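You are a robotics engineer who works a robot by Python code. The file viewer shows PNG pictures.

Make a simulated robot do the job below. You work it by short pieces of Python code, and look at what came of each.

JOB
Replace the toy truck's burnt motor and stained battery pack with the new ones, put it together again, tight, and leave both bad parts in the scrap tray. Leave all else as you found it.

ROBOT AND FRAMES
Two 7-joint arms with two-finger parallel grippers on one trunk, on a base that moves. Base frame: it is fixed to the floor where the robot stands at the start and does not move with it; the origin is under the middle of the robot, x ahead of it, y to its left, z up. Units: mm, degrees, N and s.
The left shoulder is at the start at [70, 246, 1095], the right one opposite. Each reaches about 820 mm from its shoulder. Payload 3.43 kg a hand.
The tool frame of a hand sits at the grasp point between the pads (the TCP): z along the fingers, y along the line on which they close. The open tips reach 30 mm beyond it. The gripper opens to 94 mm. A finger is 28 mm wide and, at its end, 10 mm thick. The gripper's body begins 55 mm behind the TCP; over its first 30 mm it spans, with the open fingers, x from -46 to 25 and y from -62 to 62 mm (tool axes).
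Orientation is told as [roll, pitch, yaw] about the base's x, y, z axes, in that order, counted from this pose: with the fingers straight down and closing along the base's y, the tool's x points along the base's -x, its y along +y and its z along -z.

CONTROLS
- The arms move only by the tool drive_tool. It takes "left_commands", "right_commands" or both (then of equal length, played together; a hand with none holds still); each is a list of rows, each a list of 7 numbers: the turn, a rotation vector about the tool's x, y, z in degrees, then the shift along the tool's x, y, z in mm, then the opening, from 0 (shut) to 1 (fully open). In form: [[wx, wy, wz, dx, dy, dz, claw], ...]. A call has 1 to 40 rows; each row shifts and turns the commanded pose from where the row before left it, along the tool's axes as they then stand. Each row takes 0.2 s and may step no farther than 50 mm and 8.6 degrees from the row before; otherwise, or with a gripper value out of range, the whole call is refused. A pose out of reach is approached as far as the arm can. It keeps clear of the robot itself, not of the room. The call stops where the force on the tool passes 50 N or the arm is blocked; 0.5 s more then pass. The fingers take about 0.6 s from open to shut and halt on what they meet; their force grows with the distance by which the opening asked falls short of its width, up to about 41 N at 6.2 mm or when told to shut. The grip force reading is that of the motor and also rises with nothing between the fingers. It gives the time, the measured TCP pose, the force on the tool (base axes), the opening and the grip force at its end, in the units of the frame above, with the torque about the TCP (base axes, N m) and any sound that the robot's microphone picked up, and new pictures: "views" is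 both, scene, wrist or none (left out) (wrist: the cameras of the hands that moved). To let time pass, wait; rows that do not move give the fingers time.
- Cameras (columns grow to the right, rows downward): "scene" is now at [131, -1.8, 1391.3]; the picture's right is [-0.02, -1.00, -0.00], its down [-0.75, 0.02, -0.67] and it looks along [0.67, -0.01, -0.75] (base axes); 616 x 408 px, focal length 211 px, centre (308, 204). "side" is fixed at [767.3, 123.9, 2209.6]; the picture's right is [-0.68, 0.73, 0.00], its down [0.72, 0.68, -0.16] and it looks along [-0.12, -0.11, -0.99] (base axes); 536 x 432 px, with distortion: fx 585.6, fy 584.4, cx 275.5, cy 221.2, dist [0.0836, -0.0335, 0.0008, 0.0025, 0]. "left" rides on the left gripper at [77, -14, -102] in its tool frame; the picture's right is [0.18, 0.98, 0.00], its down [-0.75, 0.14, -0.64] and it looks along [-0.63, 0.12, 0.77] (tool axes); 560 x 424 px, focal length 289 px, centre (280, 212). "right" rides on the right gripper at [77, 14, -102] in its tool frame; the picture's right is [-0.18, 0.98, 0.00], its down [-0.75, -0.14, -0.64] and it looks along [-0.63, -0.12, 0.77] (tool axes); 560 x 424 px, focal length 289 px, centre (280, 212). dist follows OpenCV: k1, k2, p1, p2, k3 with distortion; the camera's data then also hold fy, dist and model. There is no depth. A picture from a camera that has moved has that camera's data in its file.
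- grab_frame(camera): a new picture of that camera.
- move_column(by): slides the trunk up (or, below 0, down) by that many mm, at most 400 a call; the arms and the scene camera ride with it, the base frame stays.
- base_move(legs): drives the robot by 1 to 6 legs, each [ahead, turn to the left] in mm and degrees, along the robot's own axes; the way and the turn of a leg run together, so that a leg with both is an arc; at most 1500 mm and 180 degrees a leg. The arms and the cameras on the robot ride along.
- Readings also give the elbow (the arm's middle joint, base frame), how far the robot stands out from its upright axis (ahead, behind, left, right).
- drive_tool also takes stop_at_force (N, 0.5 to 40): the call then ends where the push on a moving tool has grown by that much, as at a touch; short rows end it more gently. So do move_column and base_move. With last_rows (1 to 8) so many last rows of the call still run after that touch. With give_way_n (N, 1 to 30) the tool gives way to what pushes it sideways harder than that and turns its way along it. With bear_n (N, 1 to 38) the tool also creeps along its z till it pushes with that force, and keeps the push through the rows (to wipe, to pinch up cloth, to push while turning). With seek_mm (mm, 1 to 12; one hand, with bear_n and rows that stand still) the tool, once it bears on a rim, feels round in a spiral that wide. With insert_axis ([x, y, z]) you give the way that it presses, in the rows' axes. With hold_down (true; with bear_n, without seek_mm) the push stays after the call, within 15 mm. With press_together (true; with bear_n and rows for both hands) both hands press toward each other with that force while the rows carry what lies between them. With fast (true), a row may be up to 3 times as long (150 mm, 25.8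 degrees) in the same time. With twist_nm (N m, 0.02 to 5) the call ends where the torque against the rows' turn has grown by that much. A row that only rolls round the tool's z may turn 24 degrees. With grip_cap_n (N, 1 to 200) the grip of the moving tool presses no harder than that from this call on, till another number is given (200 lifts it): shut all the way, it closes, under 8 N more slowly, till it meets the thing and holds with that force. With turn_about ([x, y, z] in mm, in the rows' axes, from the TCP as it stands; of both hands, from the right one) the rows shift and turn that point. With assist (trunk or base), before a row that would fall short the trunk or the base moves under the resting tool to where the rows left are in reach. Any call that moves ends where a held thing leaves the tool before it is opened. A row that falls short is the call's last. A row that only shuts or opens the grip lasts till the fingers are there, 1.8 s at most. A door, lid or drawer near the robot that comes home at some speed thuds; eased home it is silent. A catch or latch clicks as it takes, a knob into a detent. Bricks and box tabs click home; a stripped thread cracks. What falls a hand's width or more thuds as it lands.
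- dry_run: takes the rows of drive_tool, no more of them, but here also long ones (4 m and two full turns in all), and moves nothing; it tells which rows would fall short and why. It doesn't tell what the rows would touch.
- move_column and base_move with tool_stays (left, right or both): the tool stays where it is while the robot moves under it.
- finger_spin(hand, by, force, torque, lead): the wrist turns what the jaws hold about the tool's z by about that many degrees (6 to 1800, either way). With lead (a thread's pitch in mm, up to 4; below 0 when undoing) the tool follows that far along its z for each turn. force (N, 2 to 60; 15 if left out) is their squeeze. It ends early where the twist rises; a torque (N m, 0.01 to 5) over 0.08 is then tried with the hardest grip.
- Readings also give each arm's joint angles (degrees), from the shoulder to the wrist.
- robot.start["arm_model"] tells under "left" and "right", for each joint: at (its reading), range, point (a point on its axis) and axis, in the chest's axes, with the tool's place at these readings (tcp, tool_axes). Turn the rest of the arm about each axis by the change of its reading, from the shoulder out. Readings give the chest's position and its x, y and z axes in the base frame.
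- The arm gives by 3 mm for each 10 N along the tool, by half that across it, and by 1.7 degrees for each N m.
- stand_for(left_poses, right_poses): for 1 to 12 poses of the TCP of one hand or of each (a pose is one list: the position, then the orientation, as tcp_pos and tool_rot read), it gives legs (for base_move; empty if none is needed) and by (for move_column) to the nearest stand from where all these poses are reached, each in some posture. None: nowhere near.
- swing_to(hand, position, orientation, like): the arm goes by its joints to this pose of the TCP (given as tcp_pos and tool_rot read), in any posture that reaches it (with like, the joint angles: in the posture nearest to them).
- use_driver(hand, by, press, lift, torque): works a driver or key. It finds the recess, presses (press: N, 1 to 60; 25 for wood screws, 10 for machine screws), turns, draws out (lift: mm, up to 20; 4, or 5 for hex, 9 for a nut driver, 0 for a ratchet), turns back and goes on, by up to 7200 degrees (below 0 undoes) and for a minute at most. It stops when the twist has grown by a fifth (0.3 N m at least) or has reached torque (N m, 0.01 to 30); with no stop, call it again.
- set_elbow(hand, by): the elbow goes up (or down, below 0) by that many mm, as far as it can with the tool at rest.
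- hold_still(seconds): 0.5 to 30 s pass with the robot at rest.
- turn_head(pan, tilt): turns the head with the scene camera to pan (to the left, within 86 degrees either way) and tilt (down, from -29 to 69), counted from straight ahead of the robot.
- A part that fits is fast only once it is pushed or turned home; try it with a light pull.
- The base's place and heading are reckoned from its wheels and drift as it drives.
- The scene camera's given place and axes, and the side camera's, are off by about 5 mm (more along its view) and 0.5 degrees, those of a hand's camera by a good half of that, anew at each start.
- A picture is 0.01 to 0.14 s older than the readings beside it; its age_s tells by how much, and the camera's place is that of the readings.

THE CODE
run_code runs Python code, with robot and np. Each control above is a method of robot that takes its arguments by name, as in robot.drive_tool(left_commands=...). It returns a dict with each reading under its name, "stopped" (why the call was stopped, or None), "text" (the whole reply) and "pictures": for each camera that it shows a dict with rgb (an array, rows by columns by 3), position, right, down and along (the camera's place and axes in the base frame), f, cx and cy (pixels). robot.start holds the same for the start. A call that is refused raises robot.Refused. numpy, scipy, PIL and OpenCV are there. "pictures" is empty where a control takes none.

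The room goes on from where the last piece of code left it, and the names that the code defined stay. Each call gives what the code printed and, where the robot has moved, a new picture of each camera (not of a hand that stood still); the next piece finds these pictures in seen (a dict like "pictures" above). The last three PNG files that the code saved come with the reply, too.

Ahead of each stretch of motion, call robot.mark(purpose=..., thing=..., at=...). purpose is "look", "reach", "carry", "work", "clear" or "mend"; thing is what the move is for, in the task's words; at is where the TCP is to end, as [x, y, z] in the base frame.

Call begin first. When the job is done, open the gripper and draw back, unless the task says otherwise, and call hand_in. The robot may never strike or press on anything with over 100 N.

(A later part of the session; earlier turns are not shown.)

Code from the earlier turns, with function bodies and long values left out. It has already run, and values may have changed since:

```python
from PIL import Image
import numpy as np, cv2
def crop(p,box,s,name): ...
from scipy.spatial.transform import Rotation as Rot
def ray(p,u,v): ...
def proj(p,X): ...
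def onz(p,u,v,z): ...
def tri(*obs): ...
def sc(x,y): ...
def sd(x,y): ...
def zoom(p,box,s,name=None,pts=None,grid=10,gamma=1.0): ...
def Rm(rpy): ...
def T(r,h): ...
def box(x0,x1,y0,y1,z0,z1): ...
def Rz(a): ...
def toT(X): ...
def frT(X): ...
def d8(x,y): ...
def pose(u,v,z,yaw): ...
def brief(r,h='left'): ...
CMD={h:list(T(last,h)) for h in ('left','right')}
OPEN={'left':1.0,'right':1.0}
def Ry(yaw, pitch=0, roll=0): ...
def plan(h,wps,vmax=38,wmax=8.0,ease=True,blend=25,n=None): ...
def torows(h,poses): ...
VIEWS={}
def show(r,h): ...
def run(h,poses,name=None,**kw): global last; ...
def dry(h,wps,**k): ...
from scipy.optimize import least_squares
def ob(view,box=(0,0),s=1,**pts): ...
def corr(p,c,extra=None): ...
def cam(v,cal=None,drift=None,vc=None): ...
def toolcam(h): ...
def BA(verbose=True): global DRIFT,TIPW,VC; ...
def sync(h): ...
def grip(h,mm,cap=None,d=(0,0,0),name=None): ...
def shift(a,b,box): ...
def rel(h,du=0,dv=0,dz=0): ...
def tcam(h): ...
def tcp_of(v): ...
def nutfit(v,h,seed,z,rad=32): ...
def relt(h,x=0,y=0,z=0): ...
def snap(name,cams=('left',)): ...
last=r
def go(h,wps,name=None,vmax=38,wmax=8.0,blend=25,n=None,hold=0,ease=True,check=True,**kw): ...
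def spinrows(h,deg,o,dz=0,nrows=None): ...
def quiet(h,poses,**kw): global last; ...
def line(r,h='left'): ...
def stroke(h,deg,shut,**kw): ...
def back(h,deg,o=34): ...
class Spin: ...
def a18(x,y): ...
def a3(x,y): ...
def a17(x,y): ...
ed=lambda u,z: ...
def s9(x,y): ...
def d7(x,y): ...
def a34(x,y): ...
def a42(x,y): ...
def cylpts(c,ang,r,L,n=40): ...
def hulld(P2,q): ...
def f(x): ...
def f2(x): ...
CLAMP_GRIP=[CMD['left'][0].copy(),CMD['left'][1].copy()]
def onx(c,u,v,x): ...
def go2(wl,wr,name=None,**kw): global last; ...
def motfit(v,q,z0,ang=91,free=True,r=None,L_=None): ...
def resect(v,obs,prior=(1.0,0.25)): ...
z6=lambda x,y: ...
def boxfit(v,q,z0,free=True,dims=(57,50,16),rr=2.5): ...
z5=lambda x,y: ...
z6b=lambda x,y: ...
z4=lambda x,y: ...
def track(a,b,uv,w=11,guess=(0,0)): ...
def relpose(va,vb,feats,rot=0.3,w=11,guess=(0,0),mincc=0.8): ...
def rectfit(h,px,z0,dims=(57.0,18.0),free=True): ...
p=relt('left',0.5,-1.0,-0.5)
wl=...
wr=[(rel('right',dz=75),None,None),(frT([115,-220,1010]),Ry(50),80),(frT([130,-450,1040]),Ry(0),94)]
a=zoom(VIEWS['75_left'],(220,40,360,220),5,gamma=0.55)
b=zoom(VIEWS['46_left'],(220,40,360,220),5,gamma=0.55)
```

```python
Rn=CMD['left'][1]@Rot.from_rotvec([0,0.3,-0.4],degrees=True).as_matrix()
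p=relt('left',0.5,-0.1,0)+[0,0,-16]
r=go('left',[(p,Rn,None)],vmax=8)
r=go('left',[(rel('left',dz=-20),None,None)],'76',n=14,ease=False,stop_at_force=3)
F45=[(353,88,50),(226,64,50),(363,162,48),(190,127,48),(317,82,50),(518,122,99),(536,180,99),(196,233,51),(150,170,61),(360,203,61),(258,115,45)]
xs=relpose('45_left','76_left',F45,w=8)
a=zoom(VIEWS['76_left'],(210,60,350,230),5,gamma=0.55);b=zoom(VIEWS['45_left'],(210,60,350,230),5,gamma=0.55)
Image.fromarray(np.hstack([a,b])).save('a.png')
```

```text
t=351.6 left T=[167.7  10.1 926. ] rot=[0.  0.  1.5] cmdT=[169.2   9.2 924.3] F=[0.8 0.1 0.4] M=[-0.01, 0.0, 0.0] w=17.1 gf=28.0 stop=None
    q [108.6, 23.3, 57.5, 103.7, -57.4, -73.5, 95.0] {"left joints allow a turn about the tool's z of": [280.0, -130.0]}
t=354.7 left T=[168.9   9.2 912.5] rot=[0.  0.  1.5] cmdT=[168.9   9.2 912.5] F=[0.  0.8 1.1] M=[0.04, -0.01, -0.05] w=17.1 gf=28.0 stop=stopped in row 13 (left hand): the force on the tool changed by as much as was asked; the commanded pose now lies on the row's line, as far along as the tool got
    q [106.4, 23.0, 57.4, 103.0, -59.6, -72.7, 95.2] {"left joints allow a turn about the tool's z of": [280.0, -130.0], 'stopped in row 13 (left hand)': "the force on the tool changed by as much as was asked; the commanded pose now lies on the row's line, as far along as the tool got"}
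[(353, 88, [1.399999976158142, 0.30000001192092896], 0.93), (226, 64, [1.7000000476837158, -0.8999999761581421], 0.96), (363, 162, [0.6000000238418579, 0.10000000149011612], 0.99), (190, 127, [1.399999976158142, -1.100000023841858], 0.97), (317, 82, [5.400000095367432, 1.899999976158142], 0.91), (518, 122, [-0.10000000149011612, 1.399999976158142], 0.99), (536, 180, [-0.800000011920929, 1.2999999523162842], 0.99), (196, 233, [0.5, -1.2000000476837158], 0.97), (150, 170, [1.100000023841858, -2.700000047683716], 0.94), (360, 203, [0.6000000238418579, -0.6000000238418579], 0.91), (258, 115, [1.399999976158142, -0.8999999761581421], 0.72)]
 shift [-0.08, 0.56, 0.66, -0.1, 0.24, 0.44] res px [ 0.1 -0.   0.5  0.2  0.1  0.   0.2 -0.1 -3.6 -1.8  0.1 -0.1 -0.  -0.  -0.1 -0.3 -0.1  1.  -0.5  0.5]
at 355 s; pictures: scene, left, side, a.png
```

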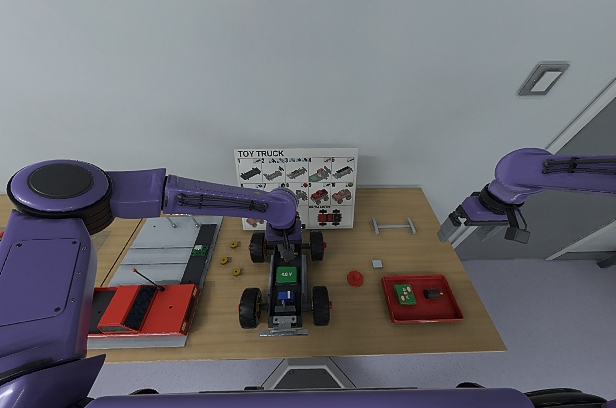

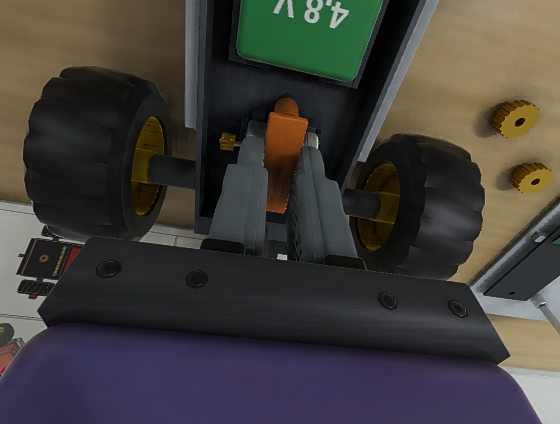

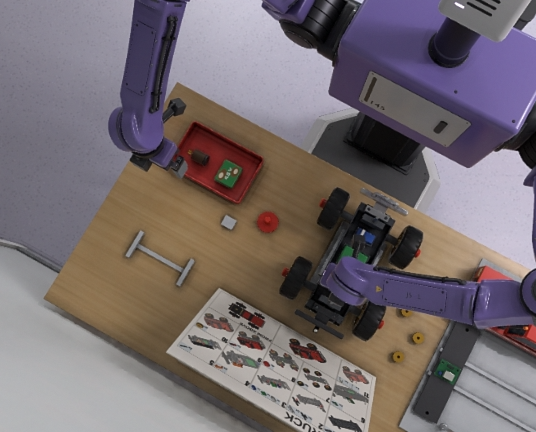

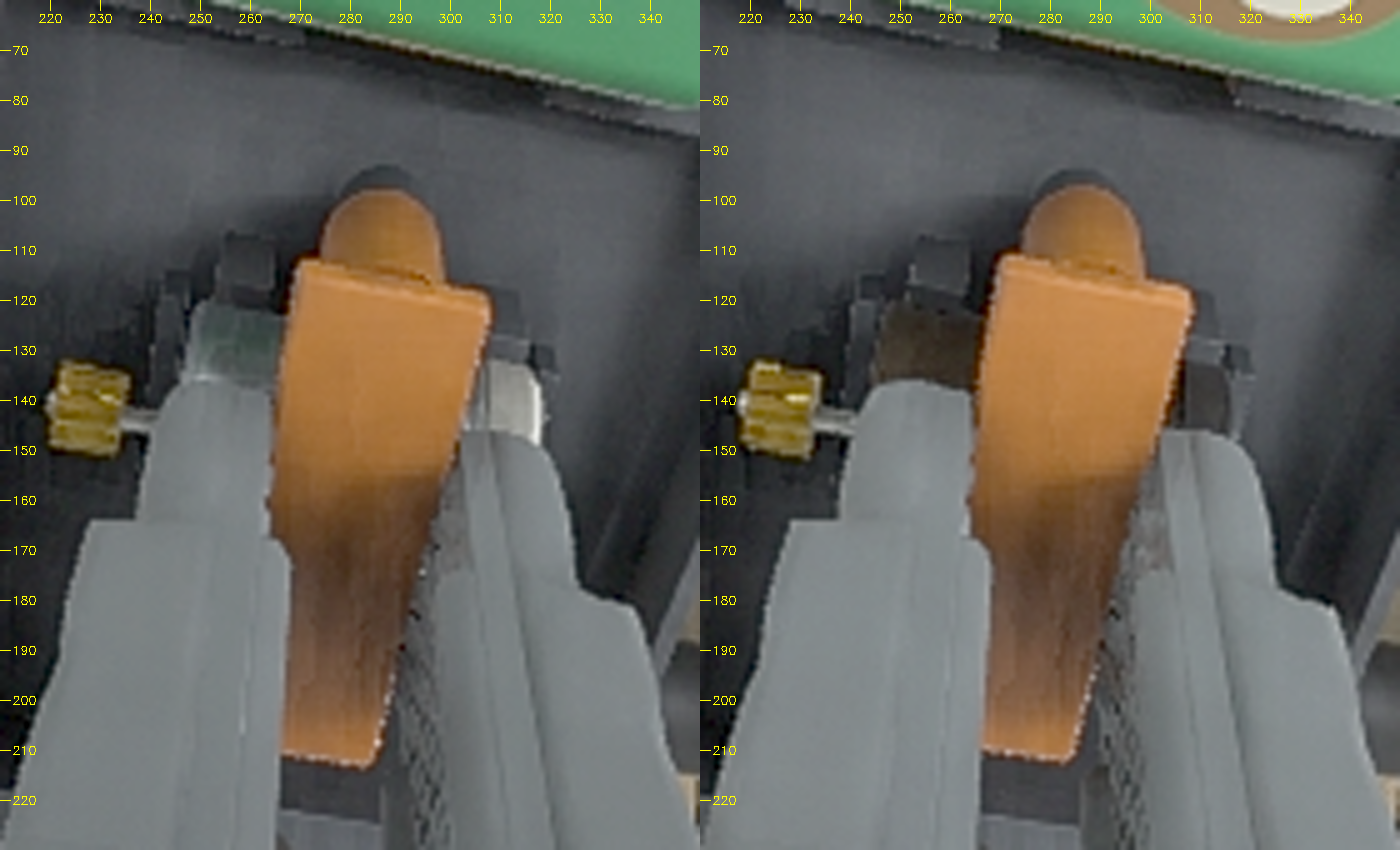

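```python
import inspect
print(sorted(VIEWS.keys()))
print(toT(CMD['left'][0]), OPEN)
print(last['text'])
```

```text
['0_left', '0_scene', '0_side', '10_left', '10_scene', '11_left', '12_left', '13_left', '14_left', '14_scene', '15_left', '15_scene', '16_left', '16_scene', '17_left', '17_scene', '18_left', '18_scene', '19_left', '1_left', '1_right', '1_scene', '1_side', '20_left', '21_left', '22_left', '22_scene', '23_left', '23_scene', '24_left', '24_scene', '25_left', '25_scene', '26_left', '26_scene', '27_left', '27_scene', '28_left', '28_scene', '29_left', '29_scene', '2_left', '2_scene', '30_left', '30_scene', '31_left', '31_scene', '32_left', '32_scene', '32_side', '33_left', '33_scene', '34_left', '34_scene', '35_left', '35_scene', '35_side', '36_left', '36_scene', '37_left', '37_scene', '37_side', '38_left', '38_scene', '38_side', '39_left', '39_scene', '39_side', '3_left', '3_scene', '40_left', '40_scene', '41_left', '41_scene', '42_left', '42_scene', '43_left', '43_scene', '44_left', '44_scene', '45_left', '45_scene', '46_left', '46_scene', '47_left', '47_scene', '48_left', '48_scene', '48_side', '49_left', '49_scene', '4_left', '4_scene', '50_left', '50_right', '50_scene', '51_right', '51_scene', '52_right', '52_scene', '53_right', '53_scene', '54_right', '54_scene', '55_right', '55_scene', '56_right', '56_scene', '57_right', '57_scene', '58_right', '58_scene', '59_left', '59_right', '59_scene', '5_left', '5_scene', '60_left', '60_right', '60_scene', '61_right', '61_scene', '62_left', '62_right', '62_scene', '63_left', '63_scene', '64_left', '64_right', '64_scene', '64_side', '65_left', '65_right', '65_scene', '66_left', '66_right', '66_scene', '67_left', '67_right', '67_scene', '68_right', '68_scene', '69_left', '69_scene', '6_left', '6_scene', '70_left', '70_right',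 '70_scene', '71_left', '71_right', '71_scene', '72_left', '72_right', '72_scene', '73_left', '73_scene', '74_right', '74_scene', '75_left', '75_right', '75_scene', '76_left', '76_scene', '7_left', '7_scene', '8_left', '8_scene', '9_left', '9_scene']
[168.9   9.2 912.5] {'left': 0.0, 'right': 1.0}
time: 354.7
left_tcp_pos: [625.0, 192.3, 912.5]
left_tool_rot: [0.0, 0.0, 15.8]
left_force: [-0.2, 0.8, 1.1]
left_torque: [0.04, 0.0, -0.05]
left_gripper_width: 17.1
left_gripper_force: 28.0
left_joint angles: [106.4, 23.0, 57.4, 103.0, -59.6, -72.7, 95.2]
left_elbow: [448.3, 432.3, 1255.3]
right_tcp_pos: [702.3, -263.2, 1038.9]
right_tool_rot: [0.3, 0.1, 14.6]
right_force: [-0.6, 0.6, -1.0]
right_torque: [-0.05, 0.01, -0.01]
right_gripper_width: 92.2
right_gripper_force: 0.0
right_joint angles: [169.4, 35.9, -11.0, 115.5, -24.9, -61.9, 24.1]
right_elbow: [437.9, -348.7, 1414.6]
left joints allow a turn about the tool's z of: [280.0, -130.0]
trunk travel left (down, up): [-772.0, 68.0]
robot x, y, heading: [197.6, 23.8, 13.9]
stands out: [507.0, 272.0, 408.0, 490.0]
chest position: [197.2, 23.8, 1192.0]
chest axes: [[0.9703, 0.2418, 0.0], [-0.2418, 0.9703, 0.0], [0.0, -0.0001, 1.0]]
head pan, tilt: [-1.2, 48.3]
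stopped in row 13 (left hand): the force on the tool changed by as much as was asked; the commanded pose now lies on the row's line, as far along as the tool got
at 355 s; pictures: none, as the robot has not moved
```

```python
snap('77',('left',))
a=np.hstack([VIEWS['45_left']['rgb'],VIEWS['77_left']['rgb']])
Image.fromarray(cv2.resize(a,None,fx=1.6,fy=1.6,interpolation=cv2.INTER_CUBIC)).save('a.png')
b=np.hstack([VIEWS['44_left']['rgb'],VIEWS['46_left']['rgb']])
Image.fromarray(cv2.resize(b,None,fx=1.6,fy=1.6,interpolation=cv2.INTER_CUBIC)).save('b.png')
for k in ['43_left','44_left','45_left','46_left','47_left','75_left','76_left']:
    print(k, toT(VIEWS[k]['tcp'][0]))
print(toT(CLAMP_GRIP[0]))
print(relpose('45_left','77_left',F45))
```

```text
43_left [168.5   8.5 916.6]
44_left [169.6   9.3 912.3]
45_left [169.7   9.3 912.3]
46_left [169.1   9.5 941.9]
47_left [280.6 241.3 867.1]
75_left [169.1  10.  942.2]
76_left [168.9   9.2 912.5]
[169.6   9.3 912.3]
[(353, 88, [1.399999976158142, 0.4000000059604645], 0.95), (226, 64, [1.399999976158142, -0.800000011920929], 0.94), (363, 162, [0.6000000238418579, 0.10000000149011612], 0.99), (190, 127, [1.399999976158142, -1.100000023841858], 0.97), (317, 82, [5.800000190734863, 2.0], 0.95), (518, 122, [-0.10000000149011612, 1.399999976158142], 0.99), (536, 180, [-0.800000011920929, 1.2999999523162842], 0.99), (196, 233, [0.5, -1.100000023841858], 0.98), (150, 170, [1.100000023841858, -2.5], 0.95), (360, 203, [0.0, -0.20000000298023224], 0.95), (258, 115, [1.0, -5.0], 0.73)]
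 shift [-0.13, 0.52, 0.61, -0.1, 0.26, 0.44] res px [ 0.  -0.   0.7  0.2  0.   0.1  0.1 -0.  -4.1 -1.8  0.1  0.  -0.   0.  -0.2 -0.3 -0.1  0.9  0.   0.1]
[-0.1  0.5  0.6 -0.1  0.3  0.4]
at 355 s; pictures: a.png, b.png
```

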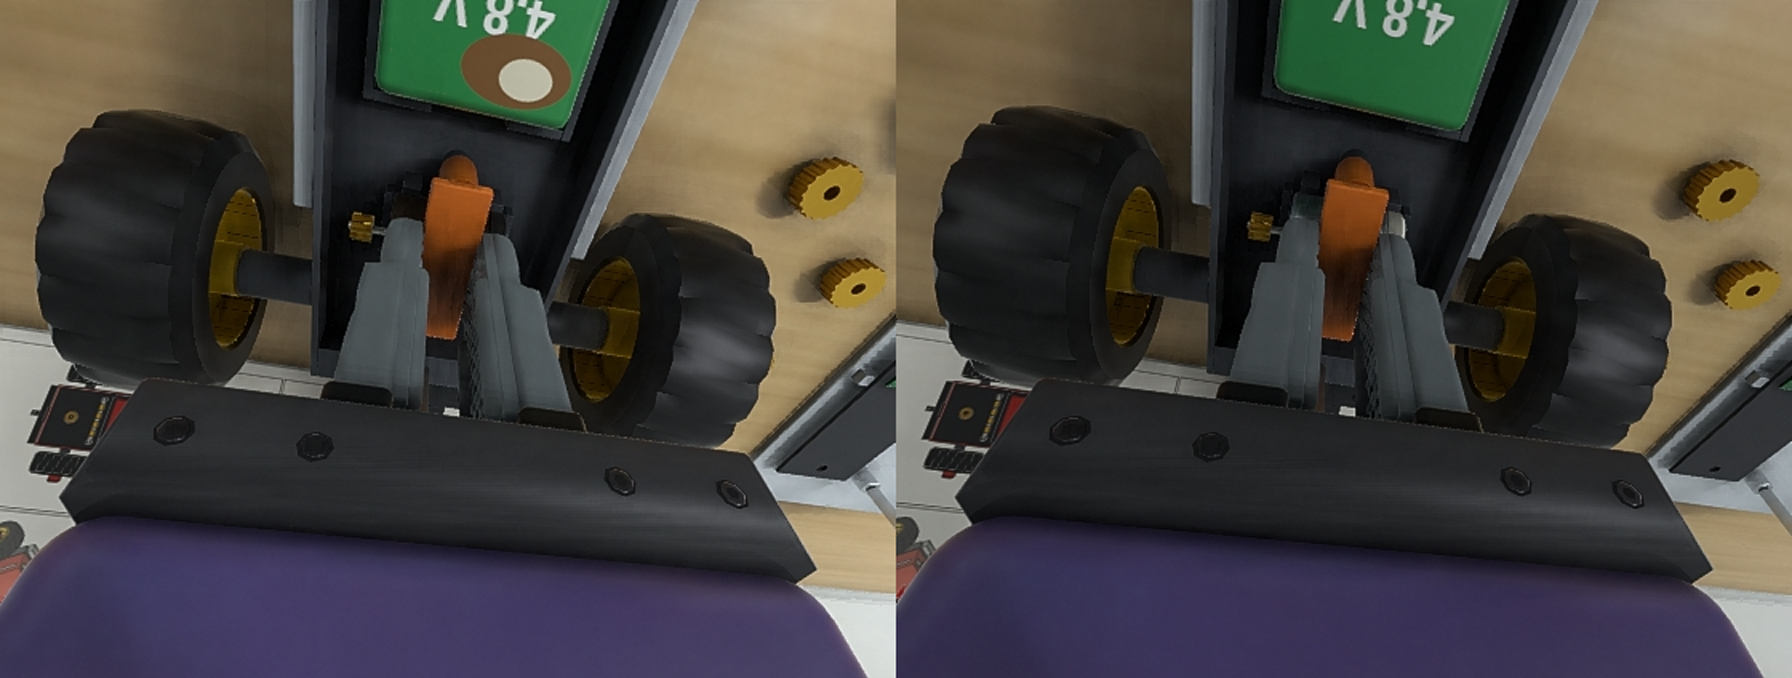

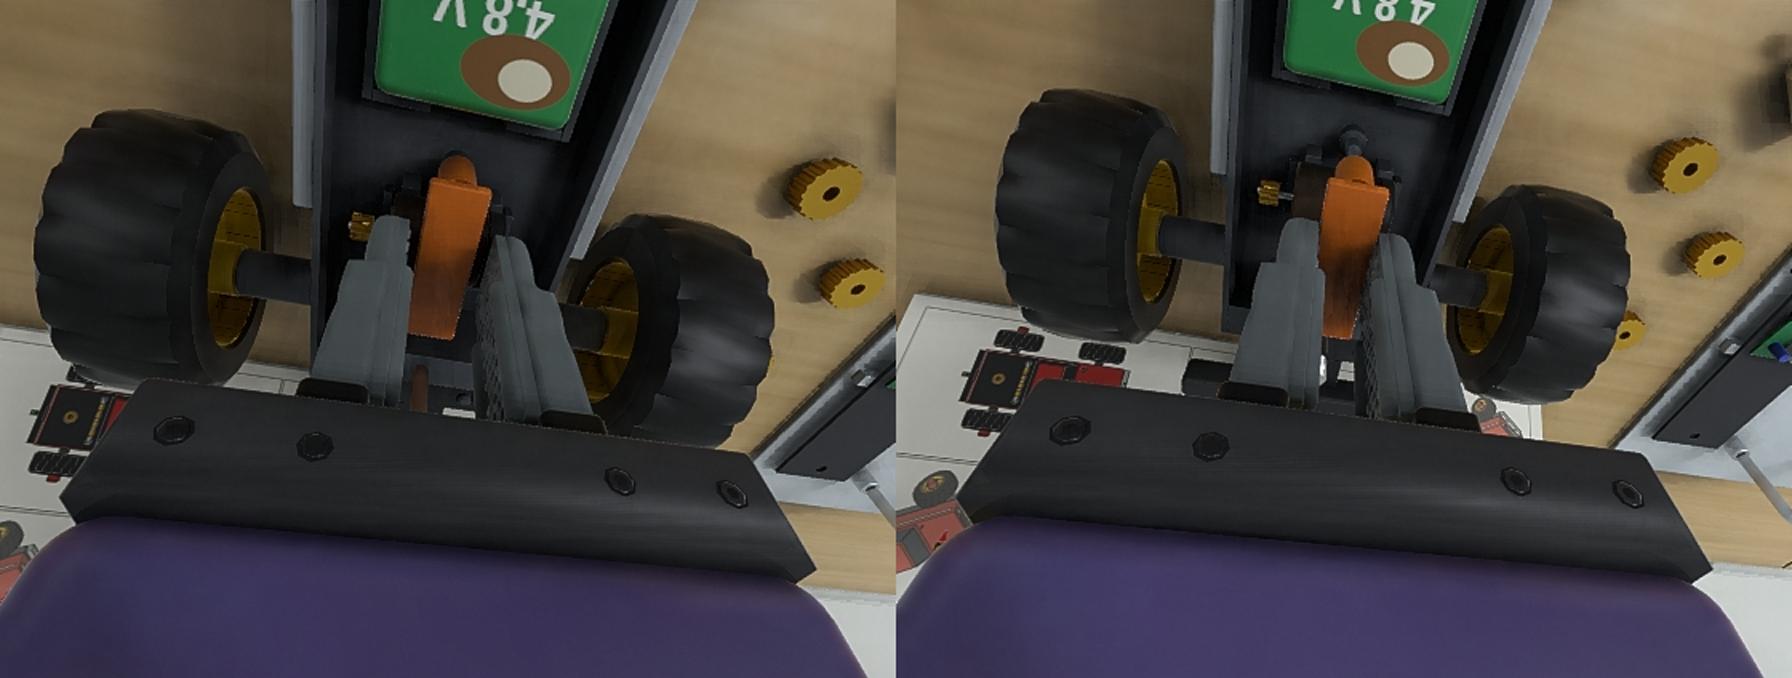

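```python
robot.mark(purpose='work',thing='motor clamp',at=[float(x) for x in rel('left',0,0,-1)])
p,R_=CMD['left']
p2=relt('left',0,0.3,0)
r=run('left',[(p2,R_,0)]*8,'78',bear_n=14)
print(r['text'])
print(relpose('45_left','78_left',F45))
```

```text
t=356.4 left T=[168.8   9.2 912. ] rot=[ 0.  -0.3  1.6] cmdT=[168.8   9.2 912. ] F=[-0.5 -0.2 14.3] M=[0.05, 0.08, -0.03] w=17.1 gf=28.5 stop=None
    q [106.4, 22.9, 57.2, 102.9, -59.7, -72.5, 95.1] {'left_mean force': [0.03, -0.07, 12.77], 'right_mean force': [0.14, 0.22, 0.15], "left joints allow a turn about the tool's z of": [280.0, -130.0]}
time: 356.4
left_tcp_pos: [624.9, 192.3, 912.0]
left_tool_rot: [0.0, -0.3, 15.9]
left_force: [-0.4, -0.3, 14.3]
left_mean force: [0.03, -0.07, 12.77]
left_torque: [0.03, 0.09, -0.03]
left_gripper_width: 17.1
left_gripper_force: 28.5
left_joint angles: [106.4, 22.9, 57.2, 102.9, -59.7, -72.5, 95.1]
left_elbow: [447.4, 431.4, 1256.1]
right_tcp_pos: [703.0, -263.0, 1039.0]
right_tool_rot: [0.3, 0.1, 14.6]
right_force: [0.6, 0.6, 0.1]
right_mean force: [0.14, 0.22, 0.15]
right_torque: [0.05, 0.01, -0.02]
right_gripper_width: 92.2
right_gripper_force: 0.1
right_joint angles: [169.4, 35.9, -11.0, 115.5, -25.0, -61.8, 24.1]
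right_elbow: [437.9, -348.7, 1414.6]
left joints allow a turn about the tool's z of: [280.0, -130.0]
trunk travel left (down, up): [-772.0, 68.0]
robot x, y, heading: [197.6, 23.8, 13.9]
stands out: [507.0, 272.0, 407.0, 490.0]
chest position: [196.5, 23.3, 1191.7]
chest axes: [[0.9703, 0.2418, 0.0012], [-0.2418, 0.9703, 0.0004], [-0.0011, -0.0006, 1.0]]
head pan, tilt: [-1.2, 48.3]
[(353, 88, [1.7999999523162842, 0.6000000238418579], 0.95), (226, 64, [1.100000023841858, -0.6000000238418579], 0.95), (363, 162, [0.699999988079071, 0.4000000059604645], 0.99), (190, 127, [0.8999999761581421, -0.800000011920929], 0.98), (317, 82, [0.30000001192092896, 1.0], 0.95), (518, 122, [0.699999988079071, 1.399999976158142], 0.98), (536, 180, [-0.30000001192092896, 1.2999999523162842], 0.98), (196, 233, [0.5, -1.100000023841858], 0.97), (150, 170, [0.5, -1.399999976158142], 0.97), (360, 203, [0.30000001192092896, 0.10000000149011612], 0.94), (258, 115, [1.0, -4.800000190734863], 0.73)]
 shift [-0.2, 0.33, 0.08, -0.12, 0.39, 0.39] res px [-0.4 -0.1  0.4  0.2 -0.2  0.   0.   0.   1.1 -0.7 -0.  -0.1  0.1 -0.  -0.4 -0.   0.   0.1 -0.2  0.1]
[-0.2  0.3  0.1 -0.1  0.4  0.4]
at 356 s; pictures: scene, side
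```

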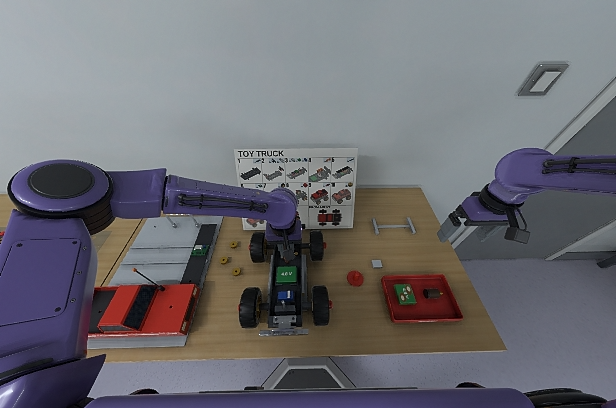

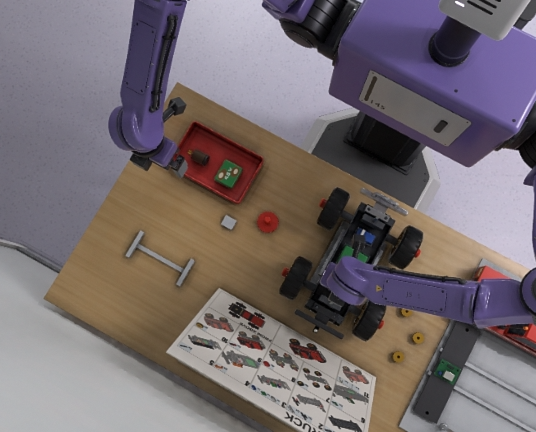

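```python
r=robot.hold_still(seconds=0.6); last=r
print(line(r), r['left_mean force'])
snap('79',('left',))
print(relpose('45_left','79_left',F45))
ims=[zoom(VIEWS[k],(230,80,340,230),4,gamma=0.7) for k in ['44_left','45_left','78_left','79_left']]
Image.fromarray(np.hstack(ims)).save('a.png')
for a,b in [('44_left','45_left'),('44_left','78_left'),('45_left','78_left'),('45_left','79_left')]:
    print(a,b,[track(VIEWS[a],VIEWS[b],p,7,(0,0)) for p in [(271,114),(306,118),(286,101)]])
```

```text
t=357.0 T=[168.8   9.2 912. ] yaw=1.6 F=[-0.1 -0.7 13.8] Mz=-0.02 w=17.1 gf=28.1   [-0.05, -0.3, 13.95]
[(353, 88, [1.7000000476837158, 0.6000000238418579], 0.95), (226, 64, [1.100000023841858, -0.699999988079071], 0.95), (363, 162, [0.800000011920929, 0.30000001192092896], 0.99), (190, 127, [1.0, -0.800000011920929], 0.98), (317, 82, [4.599999904632568, 2.0], 0.95), (518, 122, [0.6000000238418579, 1.399999976158142], 0.98), (536, 180, [-0.30000001192092896, 1.2999999523162842], 0.98), (196, 233, [0.5, -1.100000023841858], 0.97), (150, 170, [0.6000000238418579, -1.7999999523162842], 0.96), (360, 203, [0.20000000298023224, 0.10000000149011612], 0.95), (258, 115, [1.0, -5.0], 0.72)]
 shift [-0.18, 0.49, 0.0, -0.07, 0.46, 0.44] res px [ 0.   0.   0.7  0.1  0.1  0.1  0.1 -0.1 -2.8 -1.7  0.1 -0.  -0.  -0.  -0.3 -0.1 -0.   0.4 -0.   0. ]
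[-0.2  0.5  0.  -0.1  0.5  0.4]
44_left 45_left [(array([ 0.9, -0.1], dtype=float32), 0.9913485981426358), (array([ 1. , -0.2], dtype=float32), 0.9901582945898677), (array([ 0.7, -0.1], dtype=float32), 0.9844180879658536)]
44_left 78_left [(array([0.5, 1.1], dtype=float32), 0.9896098358107617), (array([0.7, 1. ], dtype=float32), 0.9767208895110657), (array([0.5, 0.5], dtype=float32), 0.969449918701173)]
45_left 78_left [(array([-0.5,  1.2], dtype=float32), 0.9872284985807736), (array([-0.4,  1.2], dtype=float32), 0.9695662419155313), (array([-0.3,  0.7], dtype=float32), 0.9666560155618692)]
45_left 79_left [(array([-0.5,  1.2], dtype=float32), 0.9878201521295698), (array([-0.4,  1.3], dtype=float32), 0.9697301344031038), (array([-0.3,  0.7], dtype=float32), 0.9656220577632494)]
at 357 s; pictures: scene, side, a.png
```

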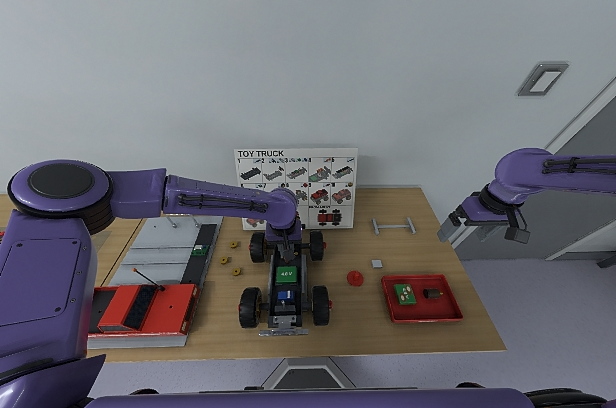

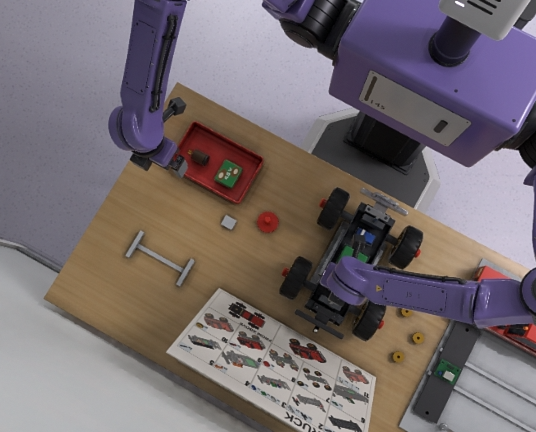

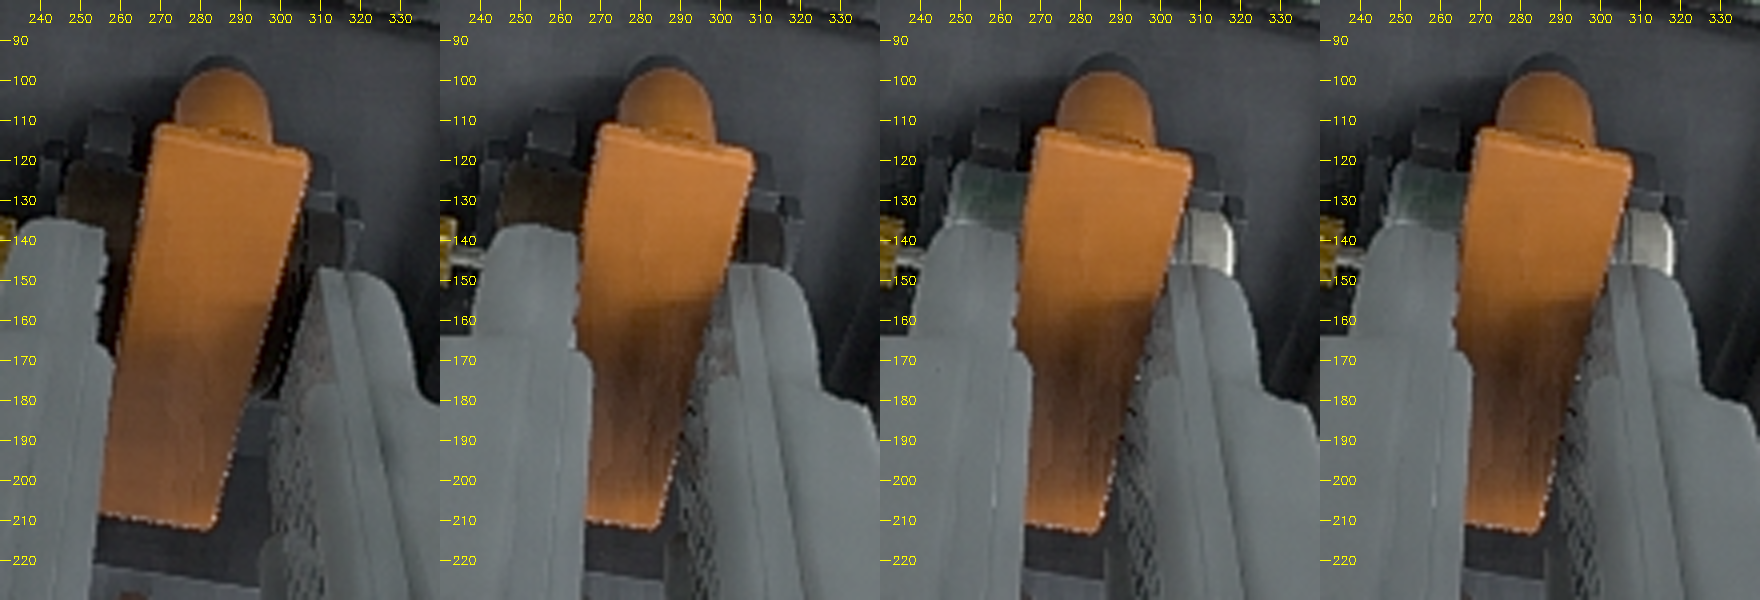

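```python
def trk(a,b,p,w=6,s=10,rng=3):
    A=cv2.resize(VIEWS[a]['rgb'],None,fx=s,fy=s,interpolation=cv2.INTER_CUBIC).astype(np.float32)
    B=cv2.resize(VIEWS[b]['rgb'],None,fx=s,fy=s,interpolation=cv2.INTER_CUBIC).astype(np.float32)
    A=A[...,0]-A[...,2];B=B[...,0]-B[...,2]
    x,y=int(p[0]*s),int(p[1]*s);W=w*s;Rr=rng*s
    m=cv2.matchTemplate(B[y-W-Rr:y+W+Rr,x-W-Rr:x+W+Rr],A[y-W:y+W,x-W:x+W],cv2.TM_CCOEFF_NORMED)
    _,cc,_,l=cv2.minMaxLoc(m);return ((l[0]-Rr)/s,(l[1]-Rr)/s,round(cc,2))
P=[(271,114),(306,119),(286,100),(282,209)]
for b in ['44_left','46_left','75_left','76_left','77_left','78_left','79_left']:
    print(b,[trk('45_left',b,p) for p in P])
t=tcam('left')
for p,z in zip(P,[15,15,45,15]):
    X=onz(t,p[0],p[1],z);print(np.round(X,1),'per mm x',proj(t,np.array([X+[1,0,0]]))-proj(t,np.array([X])),'per mm z',proj(t,np.array([X+[0,0,1]]))-proj(t,np.array([X])))
print(F45)
```

```text
44_left [(-1.2, 0.2, 1.0), (-1.2, 0.1, 1.0), (-0.8, 0.2, 1.0), (-1.0, 0.3, 0.99)]
46_left [(0.0, -0.2, 0.99), (0.0, -0.3, 1.0), (-0.9, -0.3, 0.99), (0.0, 0.0, 1.0)]
75_left [(-0.5, 0.9, 0.99), (-0.7, 1.1, 0.99), (-1.3, 0.2, 0.98), (0.2, 0.9, 1.0)]
76_left [(-0.4, 0.9, 1.0), (-0.3, 1.1, 1.0), (-0.1, 0.8, 1.0), (0.4, 0.9, 1.0)]
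77_left [(-0.4, 0.9, 1.0), (-0.3, 1.1, 1.0), (-0.2, 0.8, 1.0), (0.4, 0.9, 1.0)]
78_left [(-0.4, 1.1, 1.0), (-0.3, 1.2, 1.0), (-0.4, 0.8, 1.0), (0.4, 0.9, 1.0)]
79_left [(-0.4, 1.0, 1.0), (-0.3, 1.2, 1.0), (-0.4, 0.8, 1.0), (0.4, 0.9, 1.0)]
[32.1 -8.8 15. ] per mm x [[ 0.4 -2.4]] per mm z [[ 0.1 -0.9]]
[32.8  5.7 15. ] per mm x [[ 0.6 -2.3]] per mm z [[-0.2 -0.9]]
[29.  -1.4 45. ] per mm x [[ 0.4 -2. ]] per mm z [[-0.  -0.7]]
[-15.9   5.2  15. ] per mm x [[ 0.4 -1.5]] per mm z [[-0.  -1.2]]
[(353, 88, 50), (226, 64, 50), (363, 162, 48), (190, 127, 48), (317, 82, 50), (518, 122, 99), (536, 180, 99), (196, 233, 51), (150, 170, 61), (360, 203, 61), (258, 115, 45)]
at 357 s; pictures: none, as the robot has not moved
```

```python
robot.mark(purpose='work',thing='motor clamp',at=[float(x) for x in rel('left',0,0,-0.5)])
p,R_=CMD['left']
r=run('left',[(p,R_,0)]*5,'80',bear_n=25)
print({k:v for k,v in r.items() if k not in('pictures','text')}.keys())
print(relpose('45_left','80_left',F45))
print([trk('45_left','80_left',p) for p in P])
```

```text
t=358.2 left T=[168.6   9.6 912.6] rot=[ 0.  -0.5  1.7] cmdT=[168.6   9.6 912.6] F=[-1.   1.5 24.9] M=[0.11, 0.08, -0.02] w=17.1 gf=28.5 stop=None
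    q [106.4, 22.7, 57.1, 102.7, -59.8, -72.3, 95.0] {'left_mean force': [-0.38, 0.93, 21.83], 'right_mean force': [-0.21, 0.11, 0.38], "left joints allow a turn about the tool's z of": [280.0, -130.0], 'heard': 'snap'}
dict_keys(['stopped', 'time', 'left_tcp_pos', 'left_tool_rot', 'left_force', 'left_mean force', 'left_torque', 'left_gripper_width', 'left_gripper_force', 'left_joint angles', 'left_elbow', 'right_tcp_pos', 'right_tool_rot', 'right_force', 'right_mean force', 'right_torque', 'right_gripper_width', 'right_gripper_force', 'right_joint angles', 'right_elbow', "left joints allow a turn about the tool's z of", 'trunk travel left (down, up)', 'robot x, y, heading', 'stands out', 'chest position', 'chest axes', 'head pan, tilt', 'heard'])
[(353, 88, [1.899999976158142, 0.6000000238418579], 0.95), (226, 64, [1.100000023841858, -0.699999988079071], 0.95), (363, 162, [0.800000011920929, 0.4000000059604645], 0.99), (190, 127, [1.0, -0.800000011920929], 0.98), (317, 82, [4.699999809265137, 2.0], 0.95), (518, 122, [0.800000011920929, 1.2000000476837158], 0.99), (536, 180, [-0.10000000149011612, 1.100000023841858], 0.99), (196, 233, [0.5, -1.399999976158142], 0.96), (150, 170, [0.5, -1.7000000476837158], 0.96), (360, 203, [0.20000000298023224, 0.0], 0.96), (258, 115, [1.0, -4.900000095367432], 0.72)]
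 shift [-0.23, 0.5, -0.07, -0.06, 0.59, 0.44] res px [ 0.   0.   0.7  0.1  0.   0.1  0.1 -0.  -2.8 -1.7  0.1 -0.  -0.1  0.  -0.3 -0.  -0.   0.2  0.  -0. ]
[-0.2  0.5 -0.1 -0.1  0.6  0.4]
[(-0.4, 1.1, 1.0), (-0.3, 1.1, 1.0), (-0.4, 0.7, 1.0), (0.5, 0.8, 1.0)]
at 358 s; pictures: scene, side
```

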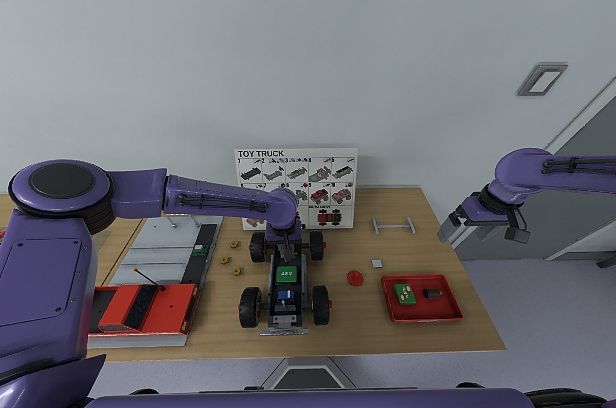

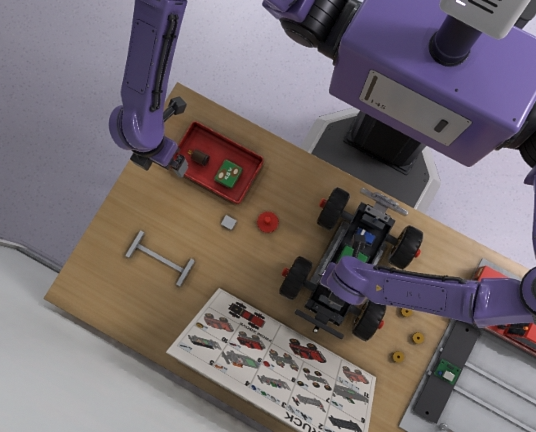

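```python
def pullcheck(h,target=-2.0,k=3.3,first=0.6,maxup=12):
    """ease off along tool -z till the force along z reads about target (N)"""
    tot=0;d=first
    for i in range(6):
        p,R_=CMD[h];o=OPEN[h];n=max(1,int(np.ceil(d/2.0)))
        ps=[(p-R_[:,2]*d*(j+1)/n,R_,o) for j in range(n)];ps+=[ps[-1]]*3
        r=quiet(h,ps);tot+=d
        F=np.array(r.get(h+'_mean force',r[h+'_force']));f=-F@R_[:,2]
        print(round(tot,2),'f=%.1f'%f,line(r,h))
        if r.get('heard') or f<target+0.6 or tot>maxup: break
        d=(f-target)/k*(0.85 if f>6 else 1)
    return tot,f
robot.mark(purpose='work',thing='motor clamp',at=[float(x) for x in rel('left',0,0,0.5)])
print(pullcheck('left'))
snap('81',('left',))
print(relpose('45_left','81_left',F45))
print([trk('45_left','81_left',p) for p in P])
```

```text
0.6 f=21.4 t=359.1 T=[168.6   9.6 912.6] yaw=1.7 F=[-1.   0.7 22.4] Mz=-0.02 w=17.1 gf=27.5 pop 
(0.6, np.float64(21.42441073722204))
[(353, 88, [1.7999999523162842, 0.5], 0.95), (226, 64, [1.0, -0.699999988079071], 0.94), (363, 162, [0.800000011920929, 0.4000000059604645], 0.99), (190, 127, [1.0, -0.800000011920929], 0.98), (317, 82, [4.800000190734863, 2.0], 0.95), (518, 122, [0.800000011920929, 1.2000000476837158], 0.99), (536, 180, [-0.10000000149011612, 1.100000023841858], 0.99), (196, 233, [0.5, -1.2999999523162842], 0.96), (150, 170, [0.6000000238418579, -1.7999999523162842], 0.96), (360, 203, [0.30000001192092896, -0.10000000149011612], 0.95), (258, 115, [1.0, -4.900000095367432], 0.73)]
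 shift [-0.2, 0.52, -0.04, -0.06, 0.54, 0.44] res px [ 0.   0.   0.8  0.1  0.1  0.1  0.1 -0.  -2.9 -1.7  0.1 -0.  -0.1  0.  -0.3 -0.  -0.   0.3 -0.1  0. ]
[-0.2  0.5 -0.  -0.1  0.5  0.4]
[(-0.4, 1.1, 1.0), (-0.3, 1.1, 1.0), (-0.4, 0.7, 1.0), (0.5, 0.7, 1.0)]
at 359 s; pictures: scene, side
```

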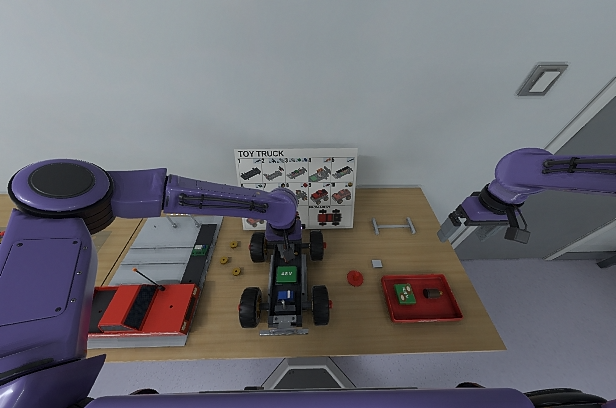

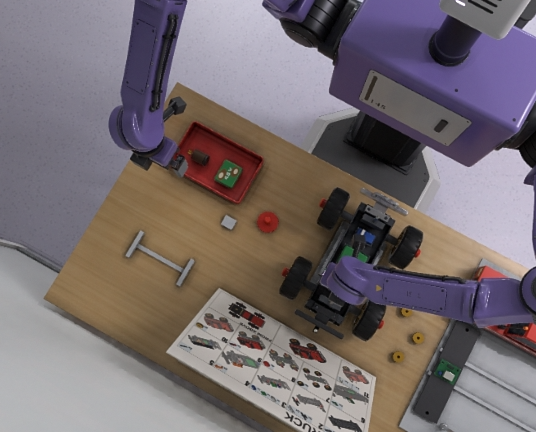

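```python
robot.mark(purpose='mend',thing='motor clamp',at=[float(x) for x in rel('left',0,0,20)])
p,R_=CMD['left']
r=quiet('left',[(p-R_[:,2]*d,R_,0) for d in (2.2,4.4,6.4,6.4,6.4)]);print(line(r),r.get('left_mean force'))
sync('left');CMD['left'][1]=Ry(1.5)
r=go('left',[(rel('left',0,0,20),None,None)],'82',n=8,ease=False,stop_at_force=3.5)
print([trk('45_left','82_left',p) for p in P])
a=np.hstack([VIEWS['46_left']['rgb'],VIEWS['82_left']['rgb']])
Image.fromarray(np.hstack([zoom(VIEWS[k],(230,50,340,200),5,gamma=0.6) for k in ['46_left','75_left','82_left']])).save('a.png')
```

```text
t=360.2 T=[168.7   9.5 912.7] yaw=1.6 F=[ 0.2 -1.5  8.6] Mz=0.01 w=17.1 gf=27.9   [0.37, -1.08, 9.48]
t=362.5 left T=[169.2  10.6 928.2] rot=[ 0.  -0.1  1.6] cmdT=[168.7   9.5 932.7] F=[-0.4  0.2  0. ] M=[-0.01, -0.02, -0.01] w=17.1 gf=28.8 stop=None
    q [108.6, 23.6, 57.7, 103.9, -57.3, -73.9, 95.0] {"left joints allow a turn about the tool's z of": [280.0, -130.0]}
[(-0.6, 0.8, 0.99), (-0.4, 1.0, 1.0), (-0.2, 0.4, 0.99), (0.4, 0.7, 1.0)]
at 363 s; pictures: scene, left, side, a.png
```

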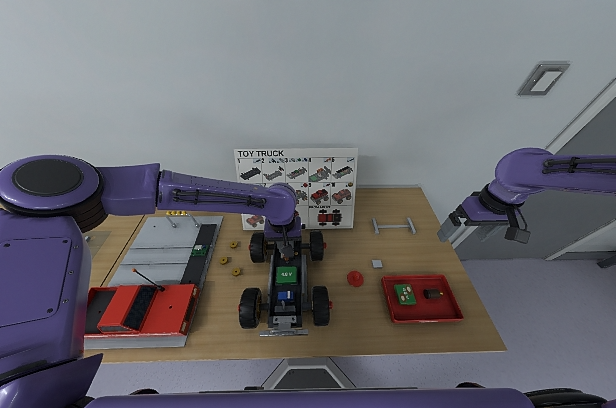

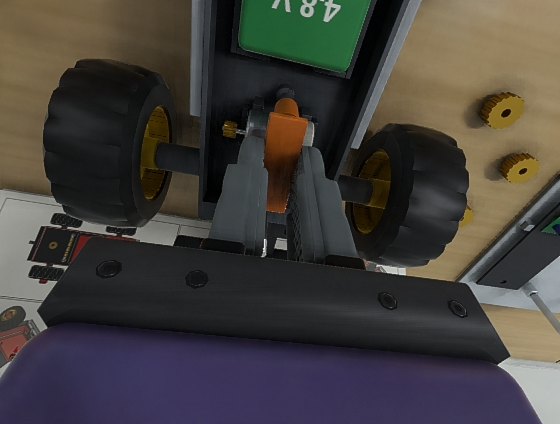

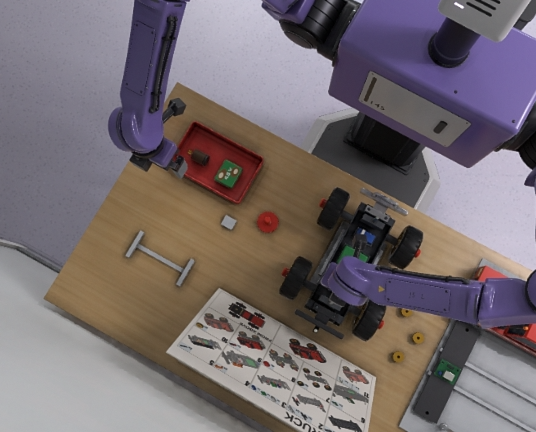

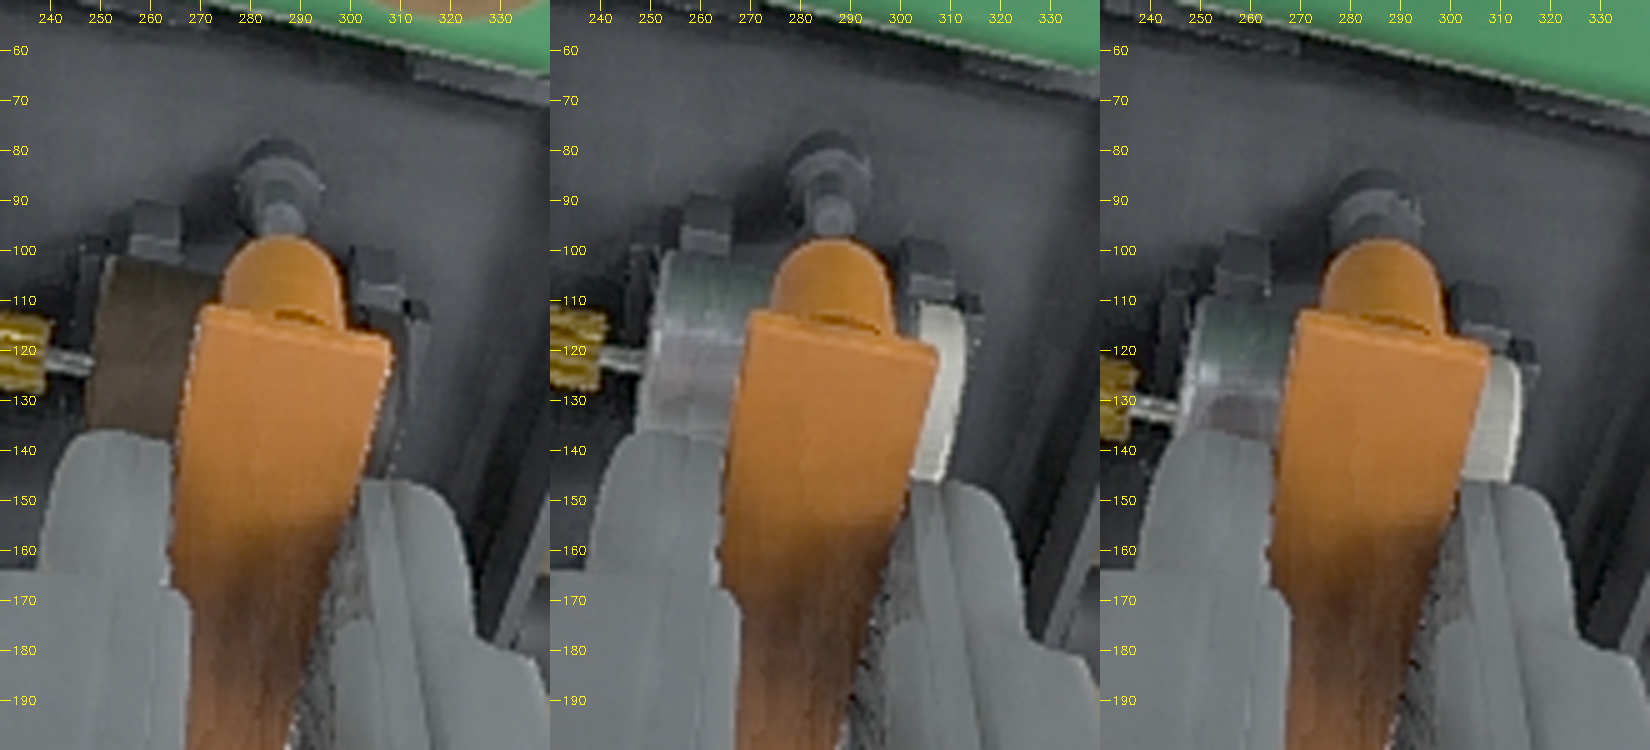

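```python
def relpose2(va,vb,feats,dz,**kw):
    """as relpose, but patches are warped for an expected shift dz along tool z"""
    t=tcam(va.split('_')[-1]);X=[];U=[];info=[]
    A=cv2.cvtColor(VIEWS[va]['rgb'],cv2.COLOR_RGB2GRAY).astype(np.float32);B=cv2.cvtColor(VIEWS[vb]['rgb'],cv2.COLOR_RGB2GRAY).astype(np.float32)
    w=kw.get('w',11);rng=kw.get('rng',7);s=5;sh=np.array(kw.get('sh',[0,0,0]),float)+[0,0,dz]
    for u,v,z in feats:
        Xc=onz(t,u,v,z);c=proj(t,np.array([Xc+sh]))[0]
        q=np.array([[u-5,v-5],[u+5,v-5],[u+5,v+5],[u-5,v+5]],np.float32)
        q2=proj(t,np.array([onz(t,a,b,z)+sh for a,b in q])).astype(np.float32)
        H=cv2.getPerspectiveTransform(q2,q)
        g=np.arange(-w*s,w*s+1)/s;gx,gy=np.meshgrid(c[0]+g,c[1]+g)
        pa=cv2.perspectiveTransform(np.dstack([gx,gy]).astype(np.float32),H)
        Tm=cv2.remap(A,pa[...,0]-.5,pa[...,1]-.5,cv2.INTER_CUBIC)
        g=np.arange(-(w+rng)*s,(w+rng)*s+1)/s;gx,gy=np.meshgrid(c[0]+g,c[1]+g)
        S=cv2.remap(B,(gx-.5).astype(np.float32),(gy-.5).astype(np.float32),cv2.INTER_CUBIC)
        _,cc,_,l=cv2.minMaxLoc(cv2.matchTemplate(S,Tm,cv2.TM_CCOEFF_NORMED));d=np.array(l)/s-rng
        info.append((u,v,np.round(d,1).tolist(),round(cc,2)))
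        if cc>kw.get('mincc',0.8): X.append(Xc);U.append(c+d)
    X=np.array(X);U=np.array(U);rot=kw.get('rot',0.3)
    f=lambda x:np.r_[(proj(t,Rot.from_rotvec(x[3:],degrees=True).apply(X)+x[:3])-U).ravel()/0.3,x[3:5]/rot,x[5]/3]
    r=least_squares(f,np.r_[sh,0,0,0],loss='soft_l1');print(info);print(' shift',np.round(r.x,2).tolist(),'res',np.round(r.fun[:-3]*.3,1))
    return r.x
F45b=[f for f in F45 if f[:2] not in[(317,82),(258,115)]]+[(248,120,42),(316,132,42)]
x=relpose2('77_left','82_left',F45b,15.5)
x=relpose2('45_left','82_left',F45b,15.5)
x=relpose2('45_left','46_left',F45b,29.6)
x=relpose2('45_left','75_left',F45b,29.9)
print([ (k,toT(VIEWS[k]['tcp'][0])) for k in ['42_left','43_left','44_left']])
Image.fromarray(np.hstack([zoom(VIEWS[k],(220,70,350,260),4,gamma=0.6) for k in ['42_left','43_left','44_left']])).save('a.png')
```

```text
[(353, 88, [-1.4, -1.0], 0.97), (226, 64, [-1.8, -0.8], 0.97), (363, 162, [-1.4, -0.6], 0.98), (190, 127, [-1.8, -0.8], 0.97), (518, 122, [-0.6, -0.8], 0.99), (536, 180, [-0.4, -0.6], 0.98), (196, 233, [3.0, 3.8], 0.8), (150, 170, [-1.0, -1.8], 0.95), (360, 203, [-1.6, -1.2], 0.86), (248, 120, [-1.6, 0.2], 0.88), (316, 132, [-1.2, -0.2], 0.72)]
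 shift [-0.0, -0.99, 15.8, -0.08, 0.2, -0.05] res [-0.2  0.2  0.   0.   0.  -0.1  0.3  0.1  0.  -0.  -0.  -0.1 -3.9 -4.6 -0.1  1.   0.5  0.5 -0.  -0.9]
[(353, 88, [-0.2, -0.6], 0.97), (226, 64, [-0.6, -1.6], 0.95), (363, 162, [-0.8, -0.4], 0.98), (190, 127, [-0.4, -1.8], 0.98), (518, 122, [-0.6, 0.6], 0.99), (536, 180, [-1.2, 0.6], 0.99), (196, 233, [1.8, 2.2], 0.8), (150, 170, [0.0, -4.0], 0.95), (360, 203, [-1.4, -1.2], 0.86), (248, 120, [-4.2, -7.0], 0.46), (316, 132, [-7.0, 4.8], 0.01)]
 shift [-0.28, -0.7, 16.6, -0.26, 0.7, 0.46] res [-0.2  0.1  0.6 -0.  -0.3 -0.2  0.1 -0.3  0.2 -0.  -0.1 -0.  -0.3  1.1  0.1  0.2]
[(353, 88, [0.6, -0.4], 0.96), (226, 64, [0.8, -0.2], 0.96), (363, 162, [0.4, -0.4], 0.98), (190, 127, [0.8, -0.6], 0.96), (518, 122, [0.6, 0.0], 0.99), (536, 180, [0.6, 0.0], 0.99), (196, 233, [0.2, 5.8], 0.8), (150, 170, [2.0, -2.2], 0.94), (360, 203, [-1.2, -1.8], 0.81), (248, 120, [0.4, 1.0], 0.64), (316, 132, [6.6, 7.0], 0.28)]
 shift [-0.04, 0.14, 30.46, -0.22, 0.15, 0.04] res [-0.2  0.1  0.  -0.2 -0.1 -0.   0.1 -0.1 -0.  -0.1 -0.1  0.   0.5 -6.8 -1.   1.3  1.5  1.3]
[(353, 88, [1.0, -1.6], 0.96), (226, 64, [0.6, -1.4], 0.93), (363, 162, [0.6, -1.6], 0.97), (190, 127, [1.2, -1.4], 0.97), (518, 122, [1.2, -1.8], 0.99), (536, 180, [1.0, -1.6], 0.99), (196, 233, [1.2, 4.8], 0.78), (150, 170, [3.0, -4.2], 0.89), (360, 203, [-1.8, -3.4], 0.78), (248, 120, [-7.0, -7.0], 0.44), (316, 132, [-7.0, 3.0], 0.01)]
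 shift [0.06, 0.27, 31.63, -0.24, 0.58, -0.07] res [-0.3  0.1  0.6 -0.  -0.1 -0.1  0.2 -0.3  0.   0.1  0.  -0.1 -1.2  2.1]
[('42_left', array([169.4,   7.8, 948.1])), ('43_left', array([168.5,   8.5, 916.6])), ('44_left', array([169.6,   9.3, 912.3]))]
at 363 s; pictures: a.png
```

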